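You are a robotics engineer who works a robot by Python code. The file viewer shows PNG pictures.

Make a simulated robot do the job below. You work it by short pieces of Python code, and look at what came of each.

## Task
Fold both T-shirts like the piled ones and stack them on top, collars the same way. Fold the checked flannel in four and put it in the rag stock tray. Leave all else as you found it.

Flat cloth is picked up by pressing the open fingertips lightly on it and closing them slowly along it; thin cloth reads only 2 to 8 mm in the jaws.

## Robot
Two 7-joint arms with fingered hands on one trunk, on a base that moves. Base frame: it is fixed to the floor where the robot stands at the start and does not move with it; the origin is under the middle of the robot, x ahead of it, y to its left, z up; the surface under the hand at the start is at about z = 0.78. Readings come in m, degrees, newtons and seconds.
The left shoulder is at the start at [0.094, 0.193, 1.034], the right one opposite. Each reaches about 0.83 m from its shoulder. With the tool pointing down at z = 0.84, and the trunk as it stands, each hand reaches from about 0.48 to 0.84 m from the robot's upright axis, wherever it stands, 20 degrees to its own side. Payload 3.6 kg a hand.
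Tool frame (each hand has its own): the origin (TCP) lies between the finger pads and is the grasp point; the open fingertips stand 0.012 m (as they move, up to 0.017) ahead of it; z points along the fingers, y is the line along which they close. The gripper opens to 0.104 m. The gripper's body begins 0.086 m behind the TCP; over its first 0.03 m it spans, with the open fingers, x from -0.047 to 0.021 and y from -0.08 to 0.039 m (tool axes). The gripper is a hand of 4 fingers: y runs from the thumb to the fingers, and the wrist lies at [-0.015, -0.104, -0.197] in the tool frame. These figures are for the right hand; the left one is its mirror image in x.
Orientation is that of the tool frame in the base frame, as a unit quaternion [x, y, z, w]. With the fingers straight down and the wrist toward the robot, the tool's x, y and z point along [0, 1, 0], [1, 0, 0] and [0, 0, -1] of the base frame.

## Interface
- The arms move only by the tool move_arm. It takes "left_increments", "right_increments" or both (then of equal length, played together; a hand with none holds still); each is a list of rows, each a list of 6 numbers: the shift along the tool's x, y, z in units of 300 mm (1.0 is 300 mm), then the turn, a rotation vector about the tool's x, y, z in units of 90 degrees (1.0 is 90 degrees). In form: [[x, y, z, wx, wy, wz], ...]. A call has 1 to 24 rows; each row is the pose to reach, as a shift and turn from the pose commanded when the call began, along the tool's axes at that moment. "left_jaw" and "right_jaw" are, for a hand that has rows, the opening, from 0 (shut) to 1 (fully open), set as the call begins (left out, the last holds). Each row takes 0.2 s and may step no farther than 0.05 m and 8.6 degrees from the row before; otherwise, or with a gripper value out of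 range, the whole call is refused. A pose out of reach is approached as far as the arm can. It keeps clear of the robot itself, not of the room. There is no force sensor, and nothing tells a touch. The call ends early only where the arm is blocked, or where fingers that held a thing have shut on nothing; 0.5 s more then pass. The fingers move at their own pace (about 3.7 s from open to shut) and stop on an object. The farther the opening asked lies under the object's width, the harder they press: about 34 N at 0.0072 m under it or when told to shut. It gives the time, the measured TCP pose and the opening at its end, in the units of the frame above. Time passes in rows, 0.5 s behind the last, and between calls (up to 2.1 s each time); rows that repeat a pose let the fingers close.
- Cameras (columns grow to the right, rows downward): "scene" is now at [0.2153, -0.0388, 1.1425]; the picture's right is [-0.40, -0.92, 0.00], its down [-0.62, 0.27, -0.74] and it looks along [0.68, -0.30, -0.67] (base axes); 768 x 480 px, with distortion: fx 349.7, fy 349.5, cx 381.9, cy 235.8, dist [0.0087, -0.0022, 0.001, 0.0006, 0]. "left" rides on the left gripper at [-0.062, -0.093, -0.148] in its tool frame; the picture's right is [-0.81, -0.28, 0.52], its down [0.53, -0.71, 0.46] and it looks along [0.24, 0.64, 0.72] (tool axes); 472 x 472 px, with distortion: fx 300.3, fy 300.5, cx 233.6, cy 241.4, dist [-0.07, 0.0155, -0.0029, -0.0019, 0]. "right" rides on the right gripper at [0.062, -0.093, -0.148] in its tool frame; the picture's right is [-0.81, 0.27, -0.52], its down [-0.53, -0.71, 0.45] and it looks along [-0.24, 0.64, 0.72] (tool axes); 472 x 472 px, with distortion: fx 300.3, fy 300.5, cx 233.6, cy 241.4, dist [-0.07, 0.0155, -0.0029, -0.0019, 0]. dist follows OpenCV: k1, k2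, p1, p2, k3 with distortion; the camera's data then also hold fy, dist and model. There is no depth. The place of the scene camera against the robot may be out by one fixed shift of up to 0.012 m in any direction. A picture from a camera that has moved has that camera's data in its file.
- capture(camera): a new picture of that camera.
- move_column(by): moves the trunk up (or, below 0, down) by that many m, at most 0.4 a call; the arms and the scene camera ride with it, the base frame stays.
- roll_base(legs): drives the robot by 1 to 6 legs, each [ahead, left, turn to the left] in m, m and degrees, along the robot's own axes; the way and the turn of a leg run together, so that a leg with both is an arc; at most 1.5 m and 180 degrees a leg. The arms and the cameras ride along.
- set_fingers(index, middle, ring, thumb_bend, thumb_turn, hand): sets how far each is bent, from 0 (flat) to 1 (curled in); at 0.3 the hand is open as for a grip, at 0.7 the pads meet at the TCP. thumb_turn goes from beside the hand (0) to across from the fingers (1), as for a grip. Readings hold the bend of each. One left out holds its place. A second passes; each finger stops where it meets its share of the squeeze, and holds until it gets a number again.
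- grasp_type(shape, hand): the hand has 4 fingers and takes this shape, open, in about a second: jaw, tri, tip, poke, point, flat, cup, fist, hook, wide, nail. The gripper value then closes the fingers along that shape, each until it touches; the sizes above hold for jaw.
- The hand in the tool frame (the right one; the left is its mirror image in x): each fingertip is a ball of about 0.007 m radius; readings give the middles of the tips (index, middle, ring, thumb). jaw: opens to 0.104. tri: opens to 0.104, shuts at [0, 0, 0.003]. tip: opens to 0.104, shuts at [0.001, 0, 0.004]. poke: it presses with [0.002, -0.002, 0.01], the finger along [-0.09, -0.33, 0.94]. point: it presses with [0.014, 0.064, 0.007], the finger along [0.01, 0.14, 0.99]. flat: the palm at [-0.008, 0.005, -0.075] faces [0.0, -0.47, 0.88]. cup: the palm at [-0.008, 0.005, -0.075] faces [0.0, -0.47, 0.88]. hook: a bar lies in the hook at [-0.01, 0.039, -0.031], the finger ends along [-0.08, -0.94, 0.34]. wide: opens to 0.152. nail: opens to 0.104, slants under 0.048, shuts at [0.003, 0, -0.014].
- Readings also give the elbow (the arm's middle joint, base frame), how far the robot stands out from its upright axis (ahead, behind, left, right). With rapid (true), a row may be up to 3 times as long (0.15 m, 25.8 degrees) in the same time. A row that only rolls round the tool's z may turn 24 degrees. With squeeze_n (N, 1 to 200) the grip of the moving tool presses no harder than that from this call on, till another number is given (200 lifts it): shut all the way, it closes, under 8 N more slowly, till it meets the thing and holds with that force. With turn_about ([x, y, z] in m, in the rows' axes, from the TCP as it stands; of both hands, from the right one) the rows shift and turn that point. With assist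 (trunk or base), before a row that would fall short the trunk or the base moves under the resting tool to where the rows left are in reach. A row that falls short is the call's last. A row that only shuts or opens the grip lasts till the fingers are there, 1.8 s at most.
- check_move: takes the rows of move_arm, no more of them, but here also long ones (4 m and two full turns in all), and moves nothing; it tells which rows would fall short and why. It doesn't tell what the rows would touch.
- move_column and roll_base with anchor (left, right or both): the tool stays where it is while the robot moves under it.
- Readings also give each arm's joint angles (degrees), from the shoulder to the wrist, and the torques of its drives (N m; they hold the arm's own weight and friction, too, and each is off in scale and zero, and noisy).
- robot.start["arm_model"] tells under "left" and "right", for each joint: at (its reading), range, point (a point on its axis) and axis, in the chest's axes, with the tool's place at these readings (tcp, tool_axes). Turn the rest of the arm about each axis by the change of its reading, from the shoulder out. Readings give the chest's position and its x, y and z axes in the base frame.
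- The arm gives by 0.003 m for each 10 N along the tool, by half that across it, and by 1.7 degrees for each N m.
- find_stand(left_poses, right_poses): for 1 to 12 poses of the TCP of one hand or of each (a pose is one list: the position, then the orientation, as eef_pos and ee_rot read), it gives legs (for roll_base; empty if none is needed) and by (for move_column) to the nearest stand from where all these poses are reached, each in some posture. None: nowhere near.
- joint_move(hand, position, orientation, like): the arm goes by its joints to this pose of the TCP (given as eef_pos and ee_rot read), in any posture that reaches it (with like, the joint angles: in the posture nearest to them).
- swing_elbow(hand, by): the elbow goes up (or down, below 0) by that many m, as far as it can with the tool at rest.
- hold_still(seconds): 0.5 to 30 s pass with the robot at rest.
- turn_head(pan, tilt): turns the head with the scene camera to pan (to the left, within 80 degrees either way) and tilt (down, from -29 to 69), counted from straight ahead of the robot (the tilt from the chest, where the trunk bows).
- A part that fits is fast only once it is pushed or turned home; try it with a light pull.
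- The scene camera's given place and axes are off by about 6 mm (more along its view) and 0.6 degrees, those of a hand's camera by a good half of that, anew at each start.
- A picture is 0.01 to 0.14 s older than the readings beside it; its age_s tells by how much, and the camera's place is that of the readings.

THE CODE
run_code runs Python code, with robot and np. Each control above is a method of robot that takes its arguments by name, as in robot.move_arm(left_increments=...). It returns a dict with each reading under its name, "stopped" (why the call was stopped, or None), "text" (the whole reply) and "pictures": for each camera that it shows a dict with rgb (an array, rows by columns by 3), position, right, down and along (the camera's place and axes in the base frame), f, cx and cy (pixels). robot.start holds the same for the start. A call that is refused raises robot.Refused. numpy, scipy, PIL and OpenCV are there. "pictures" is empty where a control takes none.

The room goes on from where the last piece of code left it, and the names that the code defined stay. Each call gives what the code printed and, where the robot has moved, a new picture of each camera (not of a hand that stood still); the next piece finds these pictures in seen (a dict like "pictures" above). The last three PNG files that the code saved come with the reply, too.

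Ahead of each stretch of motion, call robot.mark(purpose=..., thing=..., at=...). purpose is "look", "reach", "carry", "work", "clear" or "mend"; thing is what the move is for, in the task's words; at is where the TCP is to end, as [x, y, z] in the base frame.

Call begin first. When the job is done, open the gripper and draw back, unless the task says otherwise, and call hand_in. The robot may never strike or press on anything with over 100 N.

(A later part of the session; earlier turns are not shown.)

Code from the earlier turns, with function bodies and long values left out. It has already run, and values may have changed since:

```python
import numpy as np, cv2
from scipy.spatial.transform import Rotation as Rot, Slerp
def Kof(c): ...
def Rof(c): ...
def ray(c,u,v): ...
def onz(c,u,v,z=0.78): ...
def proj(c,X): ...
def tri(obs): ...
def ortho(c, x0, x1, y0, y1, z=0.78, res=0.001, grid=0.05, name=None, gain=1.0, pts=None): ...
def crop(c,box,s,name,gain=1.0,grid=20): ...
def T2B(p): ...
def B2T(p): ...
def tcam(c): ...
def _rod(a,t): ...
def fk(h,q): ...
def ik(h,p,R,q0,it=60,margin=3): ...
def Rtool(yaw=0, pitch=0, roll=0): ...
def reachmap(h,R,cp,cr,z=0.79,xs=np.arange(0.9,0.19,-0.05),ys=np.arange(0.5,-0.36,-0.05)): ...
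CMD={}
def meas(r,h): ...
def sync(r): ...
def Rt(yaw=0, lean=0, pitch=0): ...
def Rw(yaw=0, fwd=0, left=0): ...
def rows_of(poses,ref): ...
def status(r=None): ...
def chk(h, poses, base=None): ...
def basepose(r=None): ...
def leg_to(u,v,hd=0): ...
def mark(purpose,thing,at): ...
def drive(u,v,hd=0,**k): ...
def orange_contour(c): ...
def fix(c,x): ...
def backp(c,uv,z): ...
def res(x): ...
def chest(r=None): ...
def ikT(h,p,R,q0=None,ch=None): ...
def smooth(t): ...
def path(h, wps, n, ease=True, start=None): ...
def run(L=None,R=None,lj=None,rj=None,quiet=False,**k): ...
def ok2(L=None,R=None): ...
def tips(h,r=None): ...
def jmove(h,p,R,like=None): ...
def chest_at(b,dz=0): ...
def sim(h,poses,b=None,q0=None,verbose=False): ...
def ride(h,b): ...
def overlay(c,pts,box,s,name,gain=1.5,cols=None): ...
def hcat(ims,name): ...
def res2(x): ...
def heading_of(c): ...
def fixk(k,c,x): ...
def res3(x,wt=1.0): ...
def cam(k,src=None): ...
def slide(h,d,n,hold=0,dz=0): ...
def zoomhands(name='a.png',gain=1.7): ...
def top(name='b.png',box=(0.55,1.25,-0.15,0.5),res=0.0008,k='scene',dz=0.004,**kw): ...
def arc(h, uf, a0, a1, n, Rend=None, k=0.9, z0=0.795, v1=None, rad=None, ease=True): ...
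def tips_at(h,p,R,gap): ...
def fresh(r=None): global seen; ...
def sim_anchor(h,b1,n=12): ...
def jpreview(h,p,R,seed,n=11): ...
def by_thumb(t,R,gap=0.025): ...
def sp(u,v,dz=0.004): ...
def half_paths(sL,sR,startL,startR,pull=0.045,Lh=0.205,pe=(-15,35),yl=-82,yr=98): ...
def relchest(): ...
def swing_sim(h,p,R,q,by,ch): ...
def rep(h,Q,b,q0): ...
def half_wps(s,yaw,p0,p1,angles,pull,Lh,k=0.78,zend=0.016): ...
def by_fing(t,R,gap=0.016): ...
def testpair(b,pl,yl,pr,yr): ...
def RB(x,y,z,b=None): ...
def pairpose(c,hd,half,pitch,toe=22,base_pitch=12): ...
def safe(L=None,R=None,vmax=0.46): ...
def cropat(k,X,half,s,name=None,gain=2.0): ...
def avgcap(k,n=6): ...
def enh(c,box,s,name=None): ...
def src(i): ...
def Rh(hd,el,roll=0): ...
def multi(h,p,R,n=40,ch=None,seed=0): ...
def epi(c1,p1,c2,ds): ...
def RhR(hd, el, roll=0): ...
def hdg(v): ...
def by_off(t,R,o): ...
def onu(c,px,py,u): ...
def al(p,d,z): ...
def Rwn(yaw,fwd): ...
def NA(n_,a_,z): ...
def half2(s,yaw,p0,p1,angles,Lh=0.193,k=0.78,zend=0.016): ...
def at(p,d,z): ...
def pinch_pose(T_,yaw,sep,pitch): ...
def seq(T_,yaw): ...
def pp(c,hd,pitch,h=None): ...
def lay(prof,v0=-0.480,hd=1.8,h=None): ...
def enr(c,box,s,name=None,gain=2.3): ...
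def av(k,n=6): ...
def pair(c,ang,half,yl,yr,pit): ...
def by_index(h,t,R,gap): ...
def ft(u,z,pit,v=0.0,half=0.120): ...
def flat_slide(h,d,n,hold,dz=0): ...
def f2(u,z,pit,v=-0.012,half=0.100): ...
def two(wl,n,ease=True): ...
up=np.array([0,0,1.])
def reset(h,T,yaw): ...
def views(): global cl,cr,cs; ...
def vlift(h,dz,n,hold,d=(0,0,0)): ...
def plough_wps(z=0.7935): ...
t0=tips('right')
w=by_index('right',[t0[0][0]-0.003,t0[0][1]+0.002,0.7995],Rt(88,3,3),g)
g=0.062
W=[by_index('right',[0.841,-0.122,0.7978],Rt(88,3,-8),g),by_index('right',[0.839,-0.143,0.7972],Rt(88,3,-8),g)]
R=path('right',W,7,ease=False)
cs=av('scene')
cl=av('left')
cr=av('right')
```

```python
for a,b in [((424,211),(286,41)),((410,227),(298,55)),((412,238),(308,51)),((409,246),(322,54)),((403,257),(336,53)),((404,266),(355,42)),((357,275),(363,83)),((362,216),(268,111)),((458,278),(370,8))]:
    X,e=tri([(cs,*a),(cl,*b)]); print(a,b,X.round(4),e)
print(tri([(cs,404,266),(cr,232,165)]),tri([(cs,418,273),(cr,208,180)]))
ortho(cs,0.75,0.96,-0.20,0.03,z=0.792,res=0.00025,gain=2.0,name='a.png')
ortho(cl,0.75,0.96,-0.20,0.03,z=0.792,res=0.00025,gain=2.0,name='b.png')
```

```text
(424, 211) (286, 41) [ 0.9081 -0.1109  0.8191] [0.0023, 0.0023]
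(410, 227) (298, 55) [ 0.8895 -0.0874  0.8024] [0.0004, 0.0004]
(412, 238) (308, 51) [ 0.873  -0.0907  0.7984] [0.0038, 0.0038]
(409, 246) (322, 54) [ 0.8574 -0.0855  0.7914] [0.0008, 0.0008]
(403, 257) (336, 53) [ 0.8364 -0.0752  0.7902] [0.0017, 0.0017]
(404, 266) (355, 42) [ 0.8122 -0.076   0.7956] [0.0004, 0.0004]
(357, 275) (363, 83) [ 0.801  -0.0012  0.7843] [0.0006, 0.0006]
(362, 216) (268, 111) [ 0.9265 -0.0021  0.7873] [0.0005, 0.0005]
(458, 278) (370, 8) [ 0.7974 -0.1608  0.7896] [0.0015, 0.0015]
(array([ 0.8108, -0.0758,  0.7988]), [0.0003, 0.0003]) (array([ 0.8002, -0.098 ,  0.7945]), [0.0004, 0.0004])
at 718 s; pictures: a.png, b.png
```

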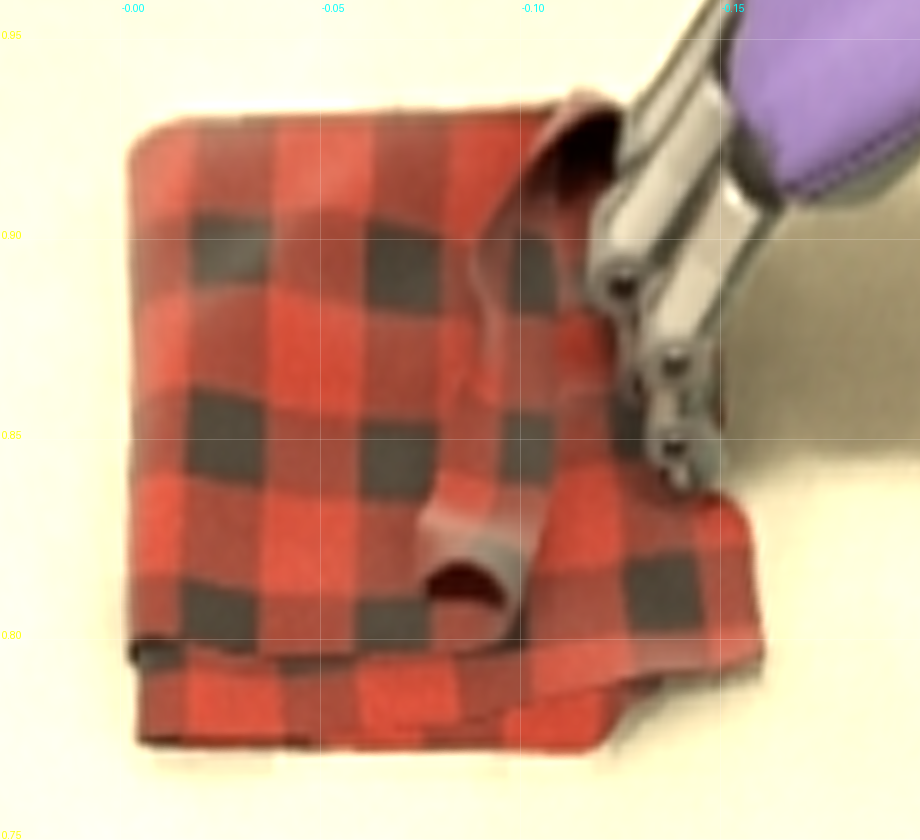

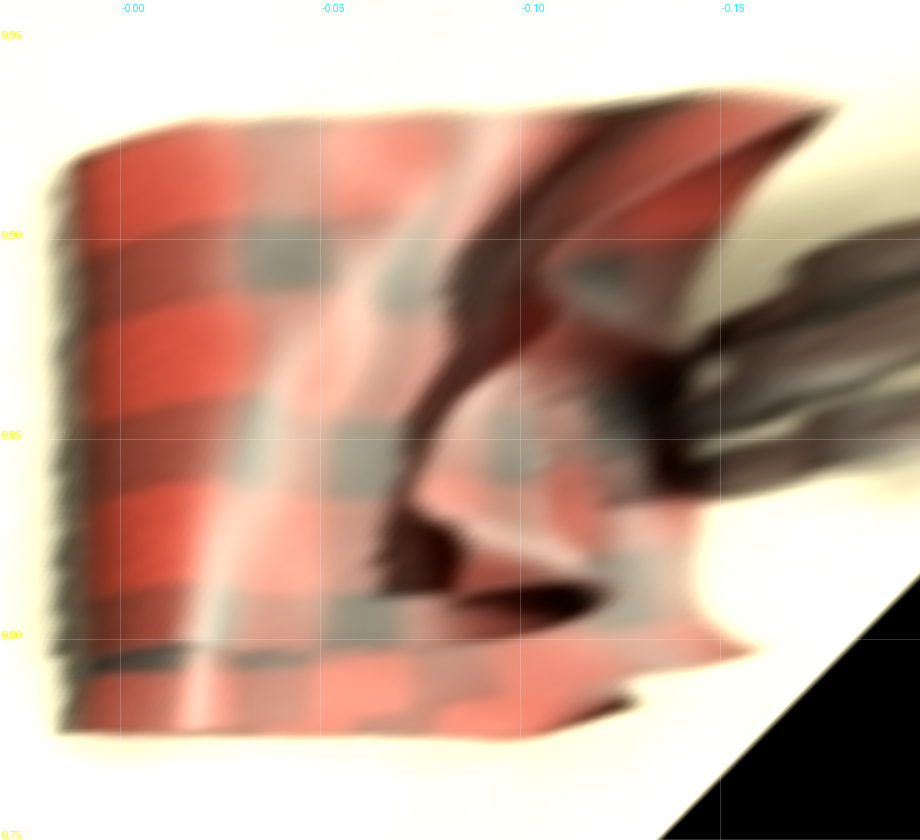

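```python
g=0.060; Rq=Rt(62,4,-11)
pr,Rr=CMD['right']
st=by_index('right',[0.887,-0.066,0.7958],Rq,g)
print(tips_at('right',*st,g).round(4))
R=path('right',[(pr+np.array([0,-0.004,0.030]),Rr),(np.array([0.858,-0.135,0.850]),Rt(74,4,-10)),(st[0]+0.036*up,Rq),(st[0]+0.012*up,Rq)],16)
if safe(None,R):
    mark('reach','checked flannel: curl of the top layer',st[0])
    run(None,R,rj=g/0.104,quiet=True)
    W=[st]+[by_index('right',[u,v,z],Rq,g) for u,v,z in [(0.885,-0.080,0.7953),(0.877,-0.094,0.7953),(0.858,-0.098,0.7953)]]
    R=path('right',W,10)
    if safe(None,R):
        mark('work','checked flannel: sweep the curl open',W[-1][0])
        run(None,R)
print(tips('right').round(4))
cs=av('scene'); cl=av('left'); cr=av('right')
enr(cs,(320,160,520,310),5,'a.png',gain=2.0); enr(cr,(60,100,400,460),3,'b.png',gain=2.2); enr(cl,(240,0,420,140),5.5,'c.png',gain=2.2)
```

```text
[[ 0.887  -0.066   0.7958]
 [ 0.9019 -0.0742  0.7946]
 [ 0.9165 -0.0813  0.7975]
 [ 0.8583 -0.1329  0.8105]]
t 724.4 stopped None base [ 0.3015 -0.0596] 1.4 chest z 1.1613
left [0.8342 0.2904 0.8651] err [-0.0008  0.0004  0.0001] ang 0.3 gap 0.0429 elbow [0.49 0.4  1.05] q [71.9, 61.8, -38.4, 81.1, 99.6, -67.5, -52.6]
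right [ 0.8465 -0.1322  0.8061] err [-0.0003  0.0002  0.0002] ang 0.3 gap 0.0592 elbow [ 0.65 -0.4   1.1 ] q [108.2, 35.9, -97.6, 84.5, 92.2, -50.3, -13.8]
[[ 0.8572 -0.0976  0.7959]
 [ 0.8725 -0.1052  0.7945]
 [ 0.8883 -0.1125  0.7971]
 [ 0.8287 -0.166   0.8102]]
at 724 s; pictures: scene, right, a.png, b.png, c.png
```

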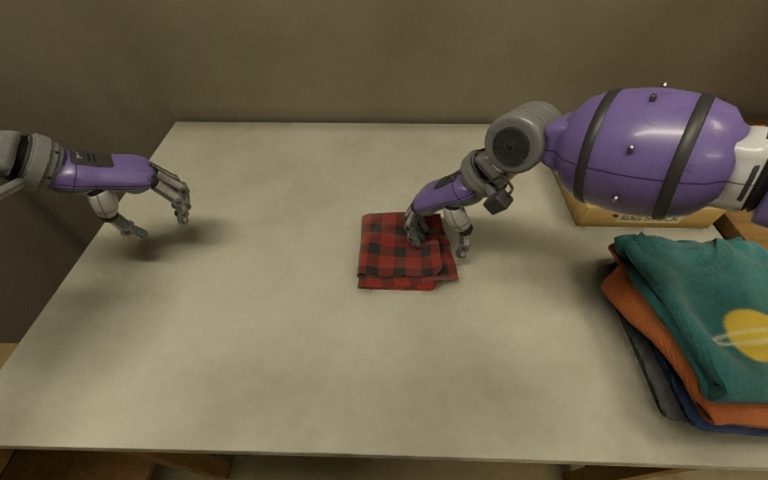

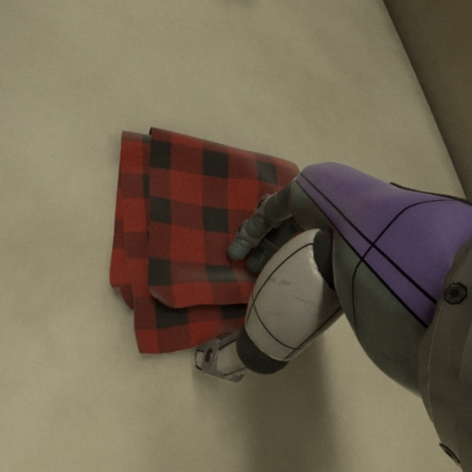

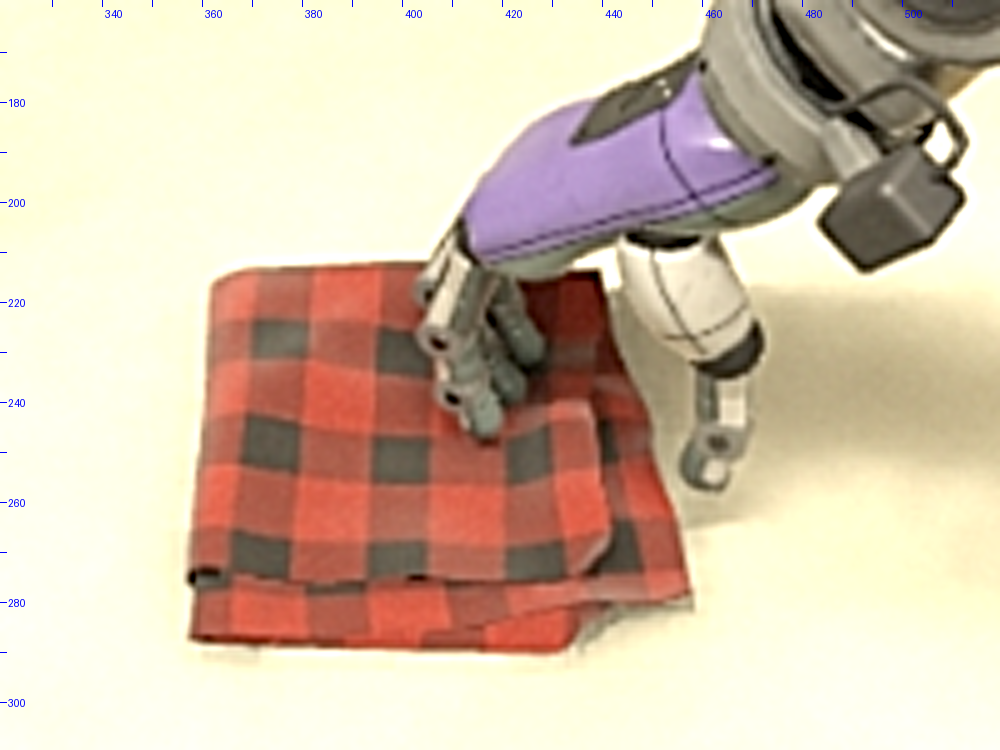

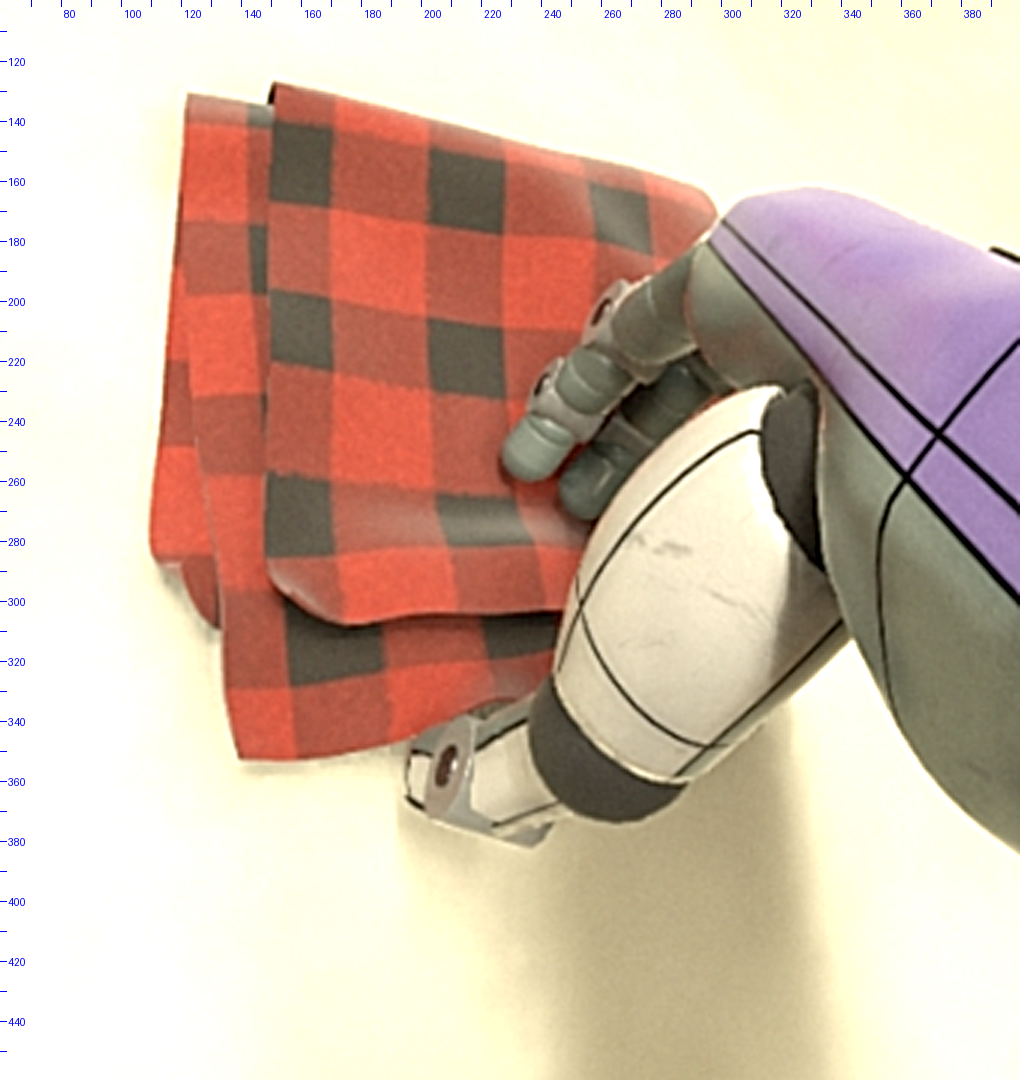

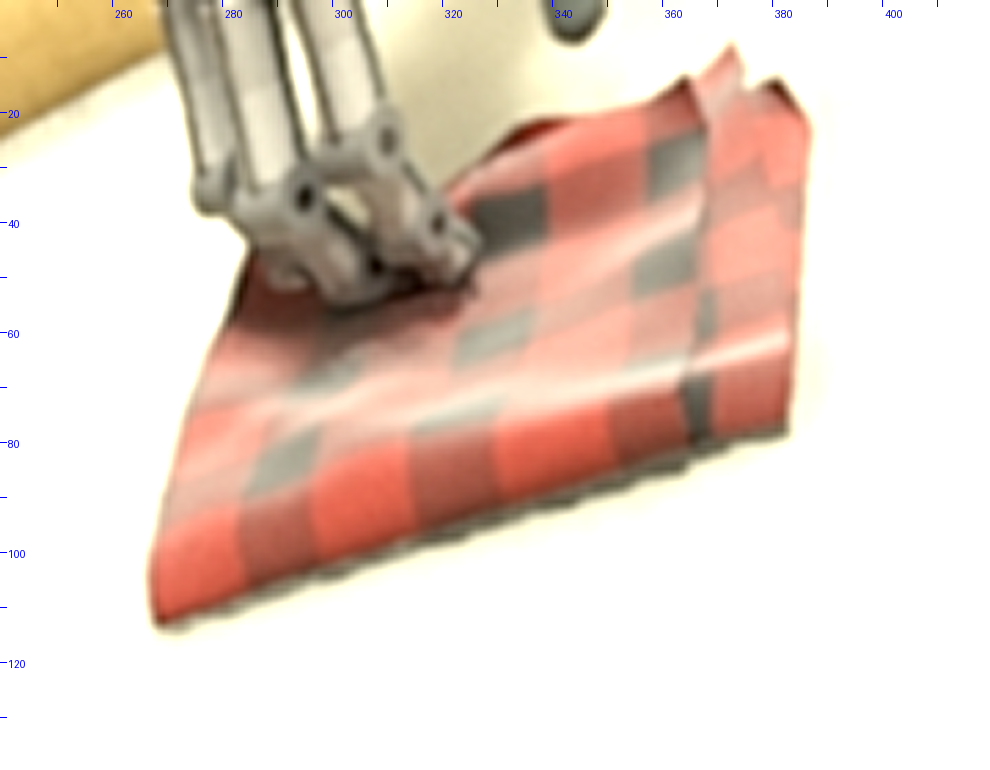

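```python
gp=0.044; Rg=Rt(90,2,0)
PG=np.array([0.857,-0.0375,0.7945])
print(tips_at('right',PG,Rg,gp).round(4))
pr,Rr=CMD['right']
R=path('right',[(pr+np.array([0,-0.002,0.022]),Rr),(np.array([0.852,-0.085,0.836]),Rt(78,3,-4)),(PG+0.028*up,Rg),(PG+0.020*up,Rg)],14)
if safe(None,R):
    mark('reach','checked flannel, folded in four: its closed edge',PG)
    run(None,R,rj=gp/0.104)
cs=av('scene'); cl=av('left'); cr=av('right')
ortho(cs,0.75,0.96,-0.20,0.03,z=0.789,res=0.00025,gain=2.0,name='a.png',pts=tips_at('right',PG,Rg,gp))
ortho(cr,0.75,0.96,-0.20,0.03,z=0.789,res=0.00025,gain=2.0,name='b.png',pts=tips_at('right',PG,Rg,gp))
```

```text
[[ 0.8509 -0.0085  0.7907]
 [ 0.8679 -0.0085  0.7901]
 [ 0.884  -0.0085  0.7936]
 [ 0.8569 -0.0665  0.7915]]
t 727.8 stopped None base [ 0.3015 -0.0596] 1.4 chest z 1.1609
left [0.8342 0.2904 0.8651] err [-0.0008  0.0004  0.0001] ang 0.3 gap 0.0429 elbow [0.49 0.4  1.05] q [71.9, 61.8, -38.4, 81.1, 99.6, -67.5, -52.5]
right [ 0.8564 -0.0369  0.8149] err [-0.0006  0.0006  0.0004] ang 0.2 gap 0.0415 elbow [ 0.67 -0.33  1.06] q [102.5, 22.0, -87.4, 68.3, 106.8, -56.4, -52.6]
at 728 s; pictures: scene, right, a.png, b.png
```

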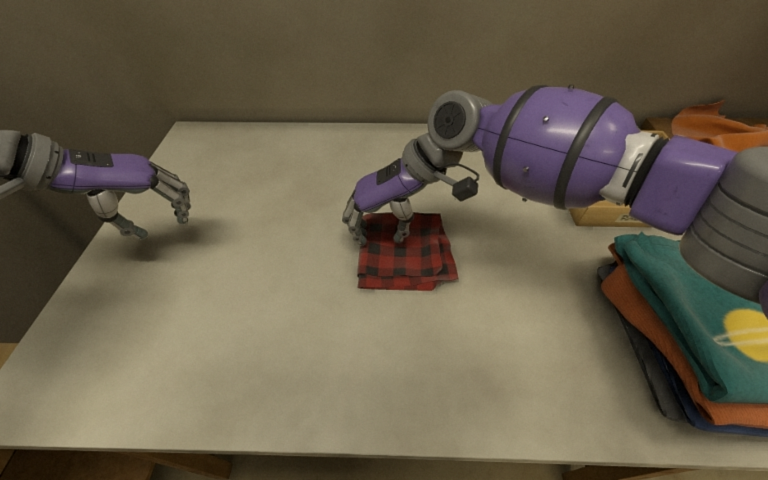

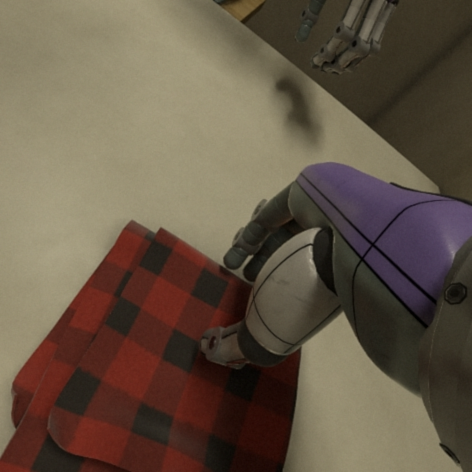

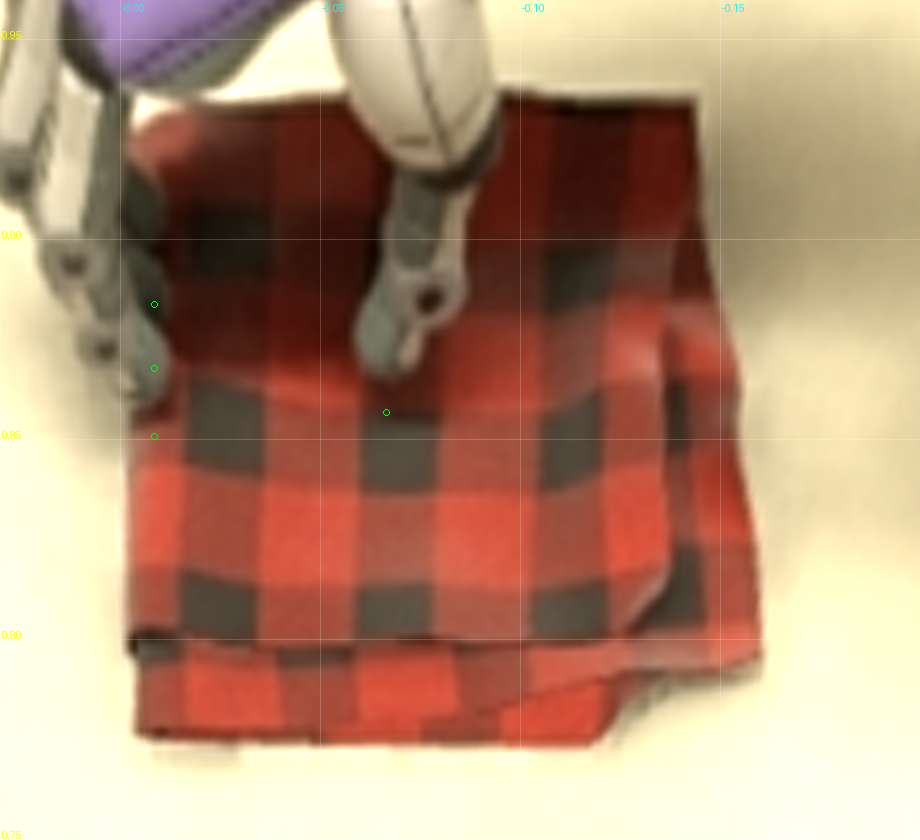

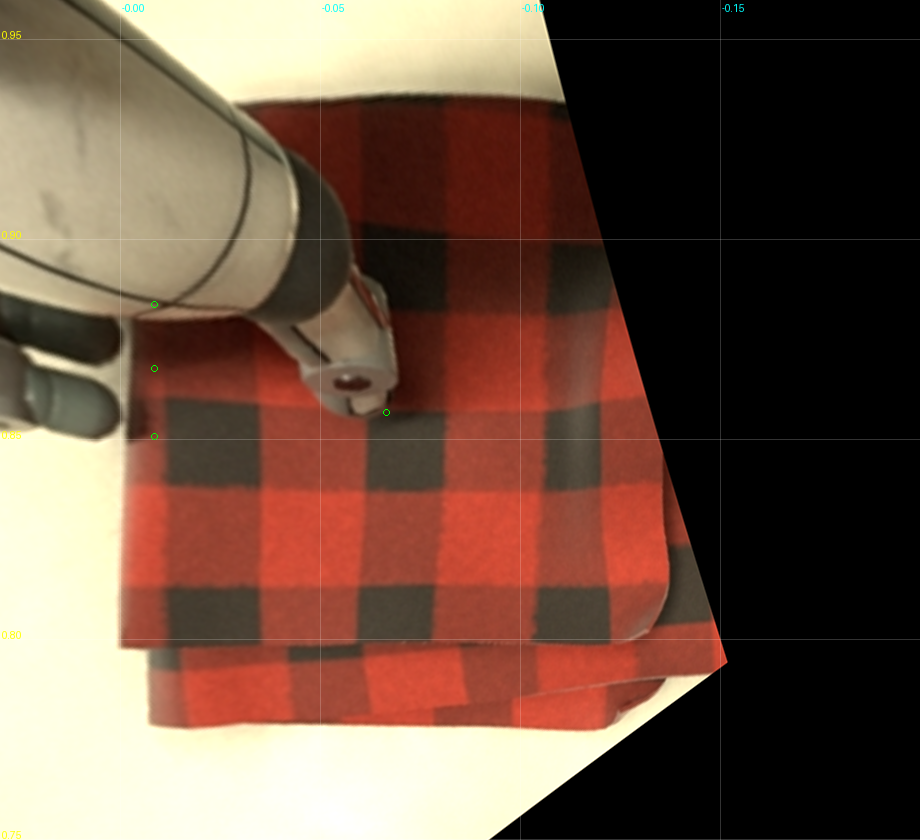

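```python
PG=np.array([0.857,-0.0395,0.7935])
R=path('right',[(PG+0.008*up,Rg),(PG,Rg)],5)
if safe(None,R):
    run(None,R)
print(tips('right').round(4))
mark('reach','checked flannel, folded in four: pinch its closed edge',PG)
run(None,slide('right',0.002,6,3),rj=0)
print(tips('right').round(4))
cs=av('scene'); cl=av('left'); cr=av('right')
enr(cs,(310,160,510,310),5,'a.png',gain=2.0); enr(cr,(0,170,360,472),3,'b.png',gain=2.2); enr(cl,(220,0,420,150),5,'c.png',gain=2.2)
```

```text
t 729.3 stopped None base [ 0.3015 -0.0596] 1.4 chest z 1.161
left [0.834  0.2905 0.8652] err [-0.001   0.0005  0.0002] ang 0.3 gap 0.0429 elbow [0.49 0.4  1.05] q [71.9, 61.8, -38.4, 81.1, 99.6, -67.5, -52.5]
right [ 0.8568 -0.0393  0.7949] err [-0.0002  0.0002  0.0014] ang 0.3 gap 0.0435 elbow [ 0.67 -0.33  1.05] q [100.2, 21.4, -87.0, 66.2, 106.4, -55.5, -55.0]
[[ 0.8503 -0.0109  0.7921]
 [ 0.8675 -0.0107  0.7898]
 [ 0.8851 -0.0093  0.7941]
 [ 0.8571 -0.0682  0.7925]]
t 733.2 stopped None base [ 0.3015 -0.0597] 1.4 chest z 1.161
left [0.8339 0.2902 0.8653] err [-0.0011  0.0002  0.0003] ang 0.3 gap 0.0429 elbow [0.49 0.4  1.05] q [71.9, 61.8, -38.4, 81.1, 99.6, -67.5, -52.5]
right [ 0.8569 -0.0373  0.7969] err [-0.0001  0.0002  0.0034] ang 0.2 gap 0.0 elbow [ 0.67 -0.33  1.05] q [100.4, 21.1, -86.9, 65.9, 106.4, -55.8, -54.8]
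[[ 0.8511 -0.0327  0.7925]
 [ 0.8673 -0.0351  0.7932]
 [ 0.8851 -0.0357  0.795 ]
 [ 0.8541 -0.0487  0.7937]]
at 733 s; pictures: scene, right, a.png, b.png, c.png
```

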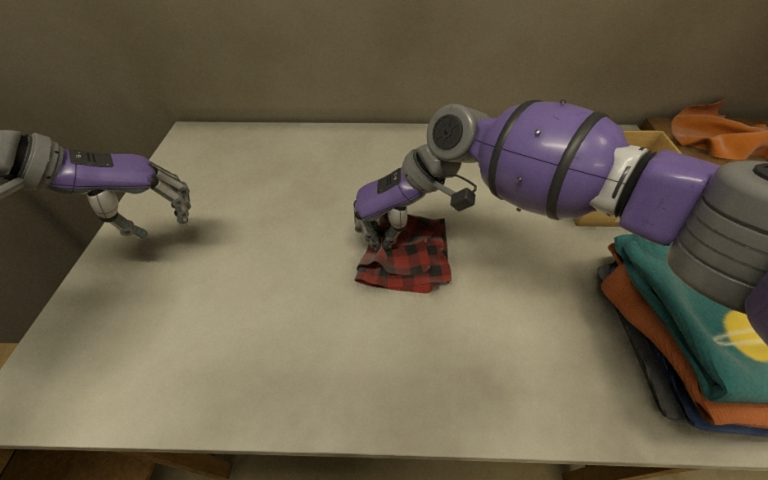

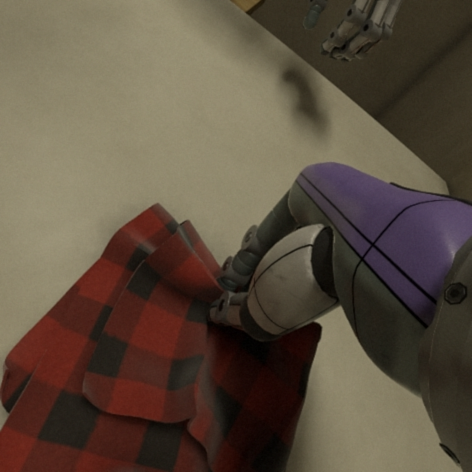

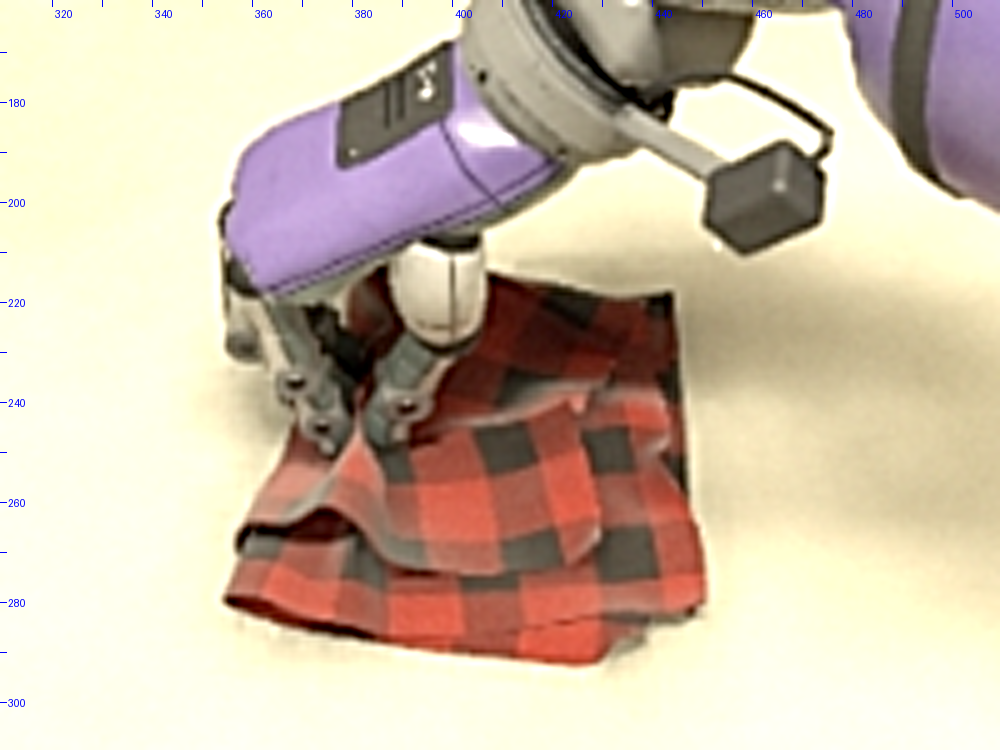

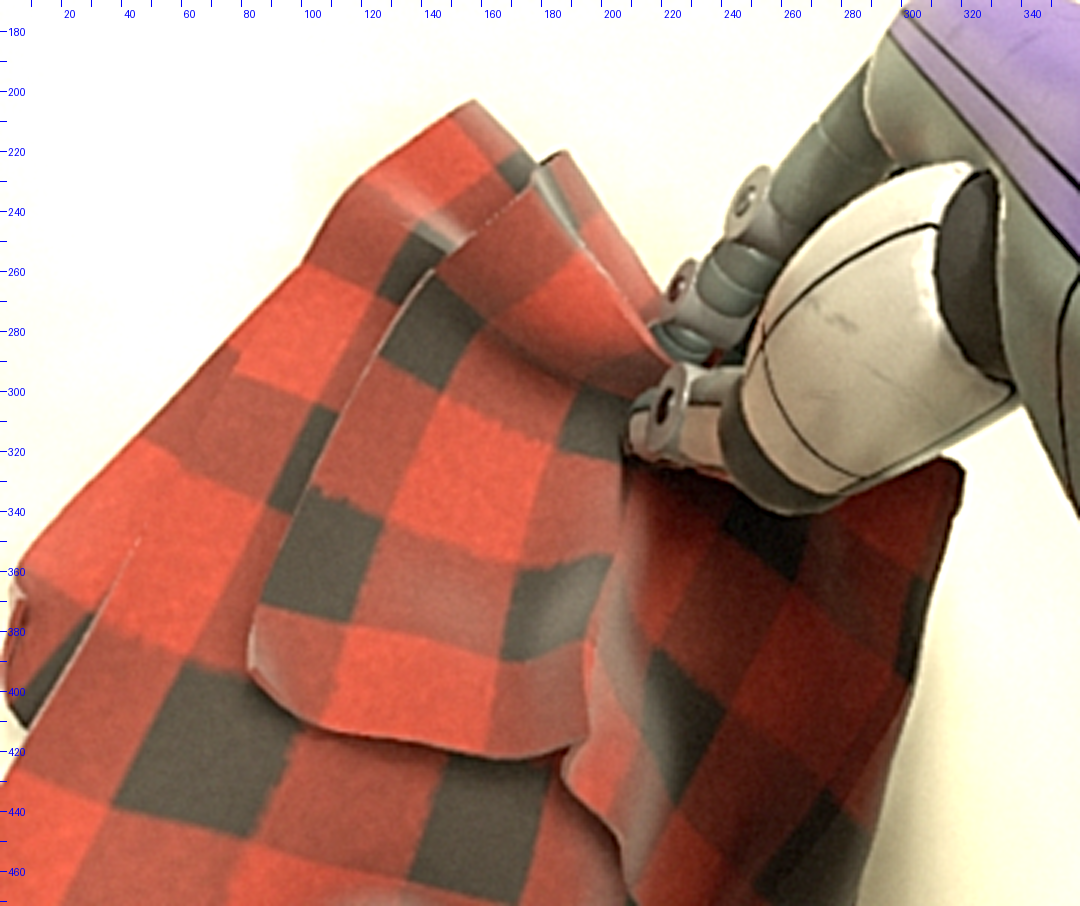

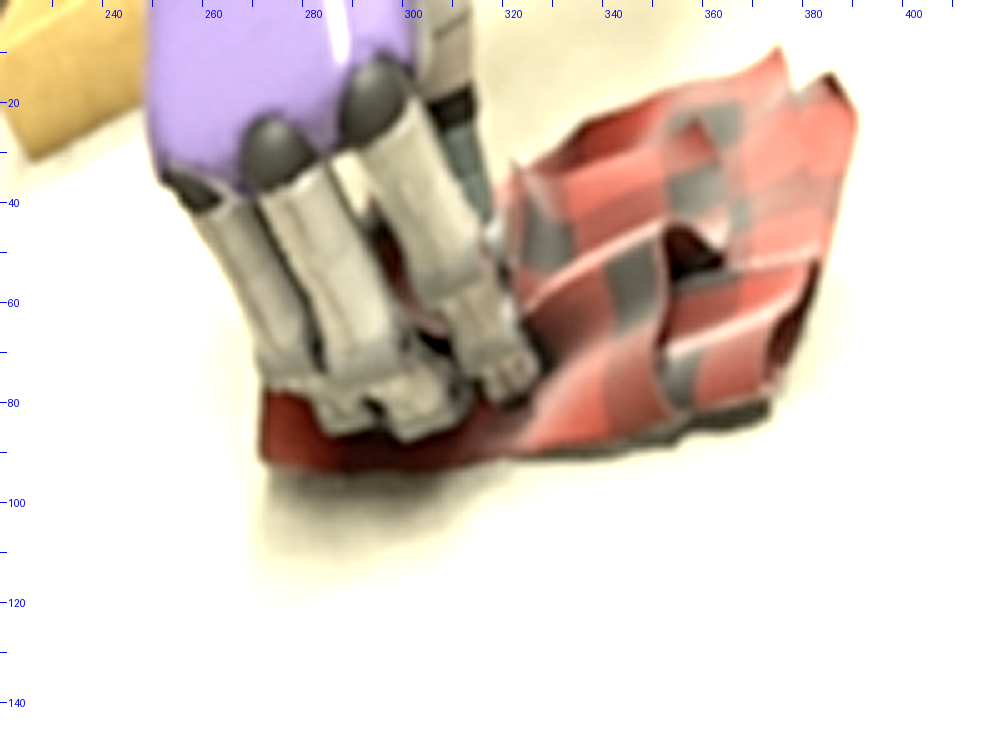

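```python
R=path('right',[(np.array([0.857,-0.039,0.815]),Rg),(np.array([0.857,-0.050,0.850]),Rt(90,2,4))],8)
if safe(None,R):
    mark('carry','checked flannel, folded in four, to the rag stock tray',(0.857,-0.05,0.85))
    run(None,R)
cs=av('scene'); cl=av('left'); cr=av('right')
enr(cs,(310,160,510,310),5,'a.png',gain=2.0); enr(cr,(0,170,360,472),3,'b.png',gain=2.2); enr(cl,(200,0,420,150),5,'c.png',gain=2.4)
```

```text
t 735.3 stopped None base [ 0.3015 -0.0596] 1.4 chest z 1.1603
left [0.8342 0.2904 0.8652] err [-0.0008  0.0004  0.0002] ang 0.3 gap 0.0429 elbow [0.49 0.41 1.05] q [72.0, 61.9, -38.4, 81.2, 99.6, -67.6, -52.5]
right [ 0.8561 -0.0497  0.8502] err [-0.0009  0.0003  0.0002] ang 0.2 gap 0.0 elbow [ 0.66 -0.36  1.07] q [103.6, 26.8, -84.2, 72.7, 110.2, -57.8, -53.6]
at 735 s; pictures: scene, right, a.png, b.png, c.png
```

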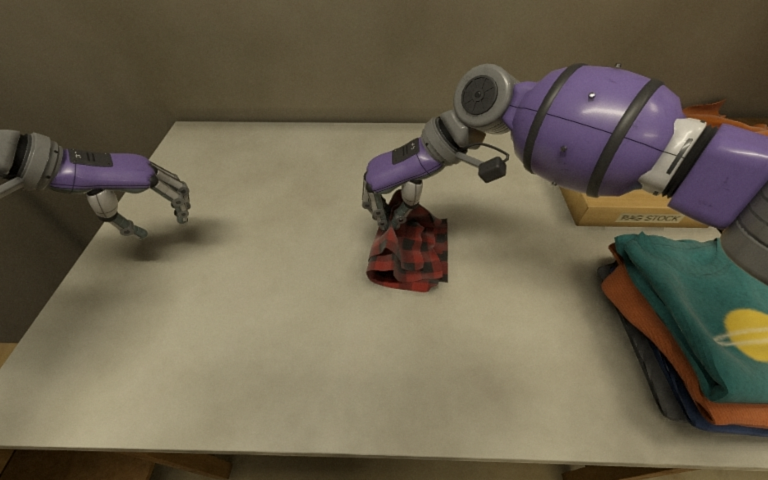

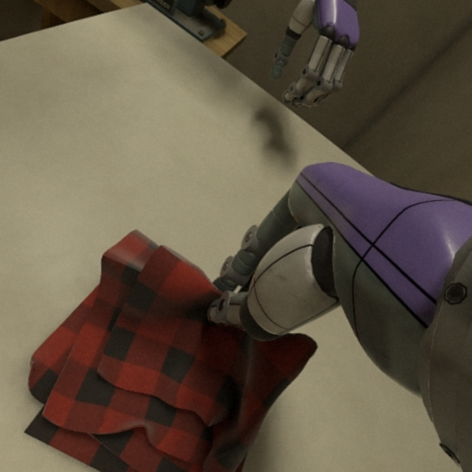

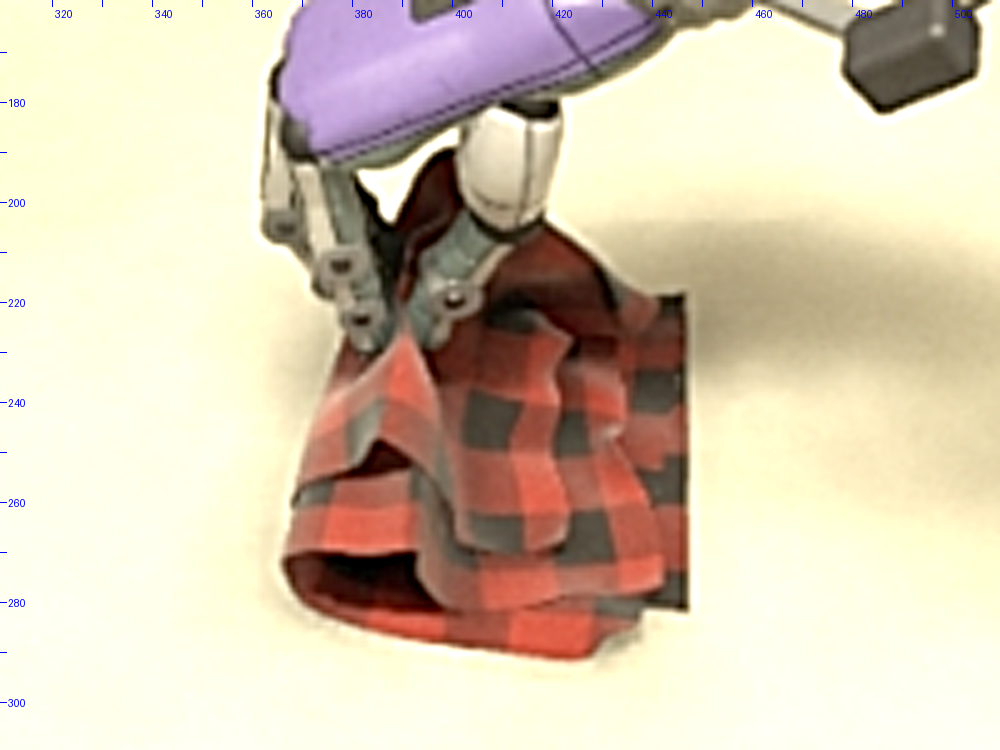

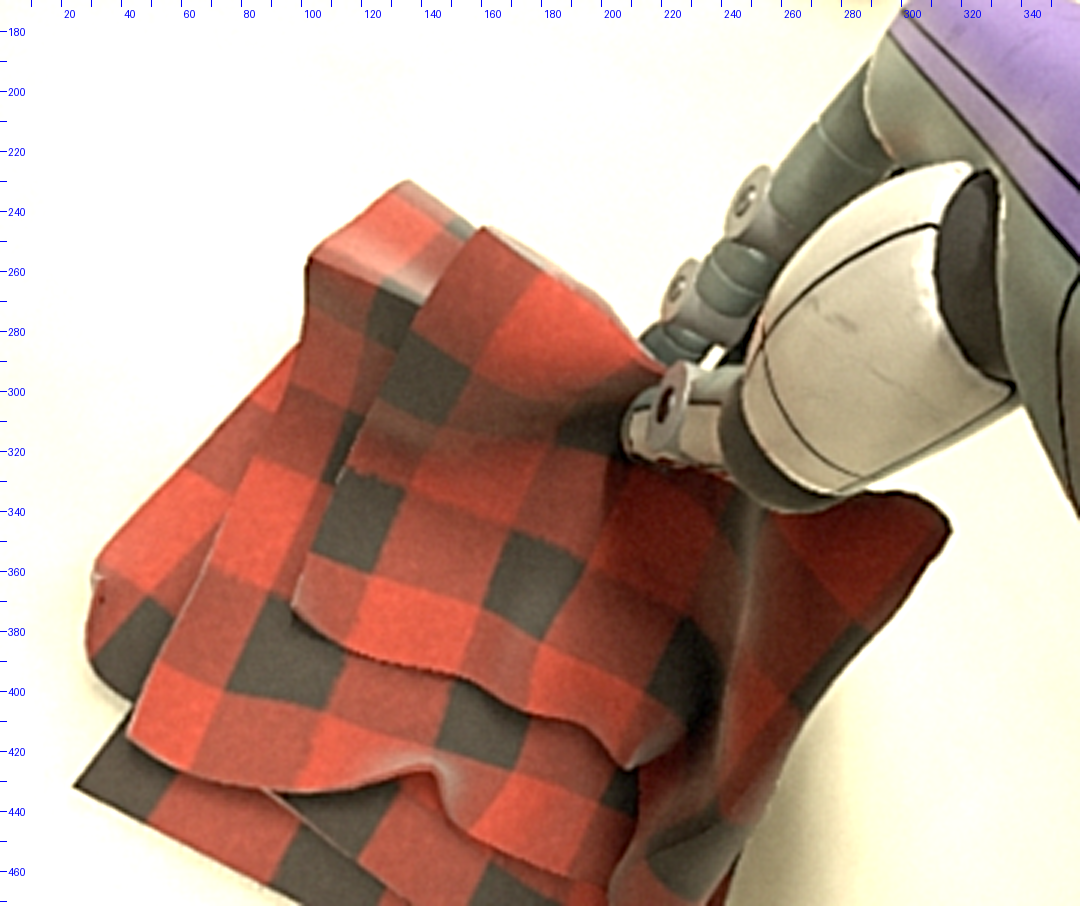

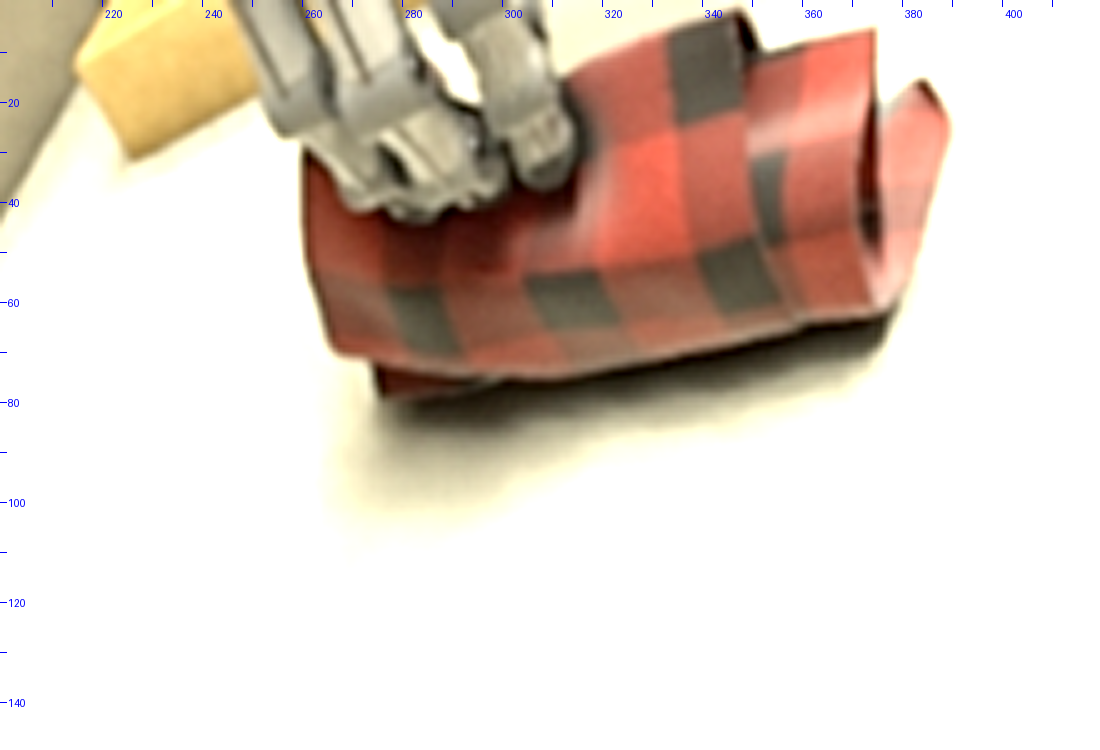

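```python
pr,Rr=CMD['right']
RL=path('right',[(np.array([0.857,-0.085,0.92]),Rt(90,2,8)),(np.array([0.860,-0.115,0.985]),Rt(82,1,8)),(np.array([0.875,-0.15,1.035]),Rt(35,0,8))],22)
print(safe(None,RL)); E,EL,q=sim('right',RL); print(q[-1].round(0),EL[-1])
b0=basepose()
for b in [(0.36,-0.30,0),(0.38,-0.33,0),(0.36,-0.30,-8),(0.38,-0.28,-8)]:
    b=np.array(b,float); Rz=Rot.from_euler('z',b[2]-b0[2],degrees=True).as_matrix()
    s=(np.array([b[0],b[1],0])+Rz@(RL[-1][0]-np.array([b0[0],b0[1],0])),Rz@RL[-1][1]); print(b,s[0].round(3))
    Q=path('right',[(np.array([0.94,-0.50,1.03]),Rt(0,0,8)),(np.array([0.94,-0.50,0.95]),Rt(0,0,8)),(np.array([1.01,-0.50,0.92]),Rt(0,0,8)),(np.array([1.06,-0.50,0.80]),Rt(0,0,5))],50,start=s)
    rep('right',Q,b,q[-1])
```

```text
True
[127.  50. -88. 107.  77. -55.  29.] [ 0.6029 -0.4666  1.1821]
[ 0.36 -0.3   0.  ] [ 0.931 -0.404  1.035]
r err 0.000 elbow maxv [ 0.7  -0.65  1.08] minz [ 0.7  -0.65  1.08] q4 68..114 q6 -70..-40 q2 34..57 end [106.  35. -99.  68.  49. -41.  57.]
[ 0.38 -0.33  0.  ] [ 0.951 -0.434  1.035]
r err 0.000 elbow maxv [ 0.72 -0.68  1.08] minz [ 0.72 -0.68  1.08] q4 75..119 q6 -74..-45 q2 34..55 end [ 107.   35. -100.   75.   44.  -45.   65.]
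[ 0.36 -0.3  -8.  ] [ 0.911 -0.483  1.035]
r err 0.000 elbow maxv [ 0.69 -0.62  1.08] minz [ 0.69 -0.62  1.08] q4 56..107 q6 -68..-38 q2 20..50 end [106.  20. -98.  56.  55. -39.  49.]
[ 0.38 -0.28 -8.  ] [ 0.931 -0.463  1.035]
r err 0.000 elbow maxv [ 0.69 -0.64  1.08] minz [ 0.69 -0.64  1.08] q4 64..112 q6 -68..-39 q2 26..51 end [106.  27. -99.  65.  52. -40.  52.]
at 735 s; pictures: scene
```

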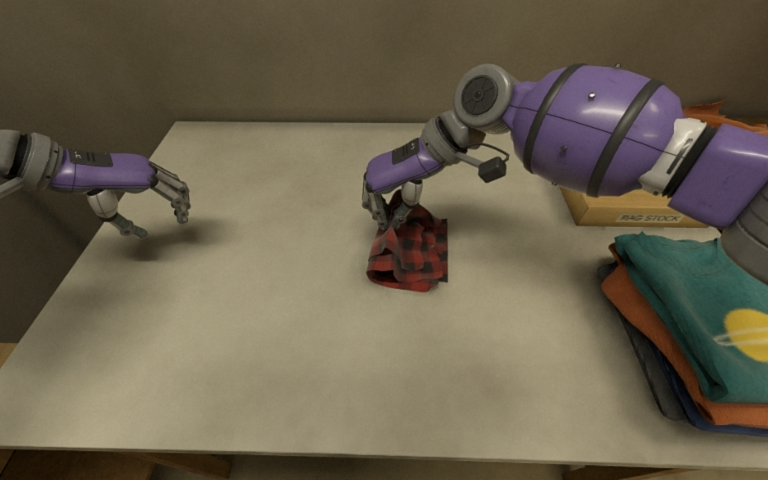

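```python
R=path('right',[(np.array([0.857,-0.072,0.89]),Rt(90,2,6)),(np.array([0.857,-0.098,0.935]),Rt(90,2,8))],8)
if safe(None,R):
    mark('carry','checked flannel, folded in four, to the rag stock tray',(0.857,-0.098,0.935))
    run(None,R)
cs=av('scene'); cl=av('left'); cr=av('right')
enr(cs,(340,130,540,310),5,'a.png',gain=2.2); enr(cr,(0,170,360,472),3,'b.png',gain=2.2); enr(cl,(200,0,420,150),5,'c.png',gain=2.4)
```

```text
t 737.3 stopped None base [ 0.3015 -0.0597] 1.4 chest z 1.1605
left [0.8342 0.2904 0.8651] err [-0.0008  0.0004  0.0001] ang 0.3 gap 0.0429 elbow [0.49 0.4  1.05] q [72.0, 61.8, -38.4, 81.2, 99.6, -67.6, -52.5]
right [ 0.8563 -0.0978  0.9352] err [-0.0007  0.0002  0.0002] ang 0.1 gap 0.0 elbow [ 0.65 -0.4   1.11] q [108.7, 36.0, -78.9, 78.7, 116.8, -64.9, -54.0]
at 738 s; pictures: scene, right, a.png, b.png, c.png
```

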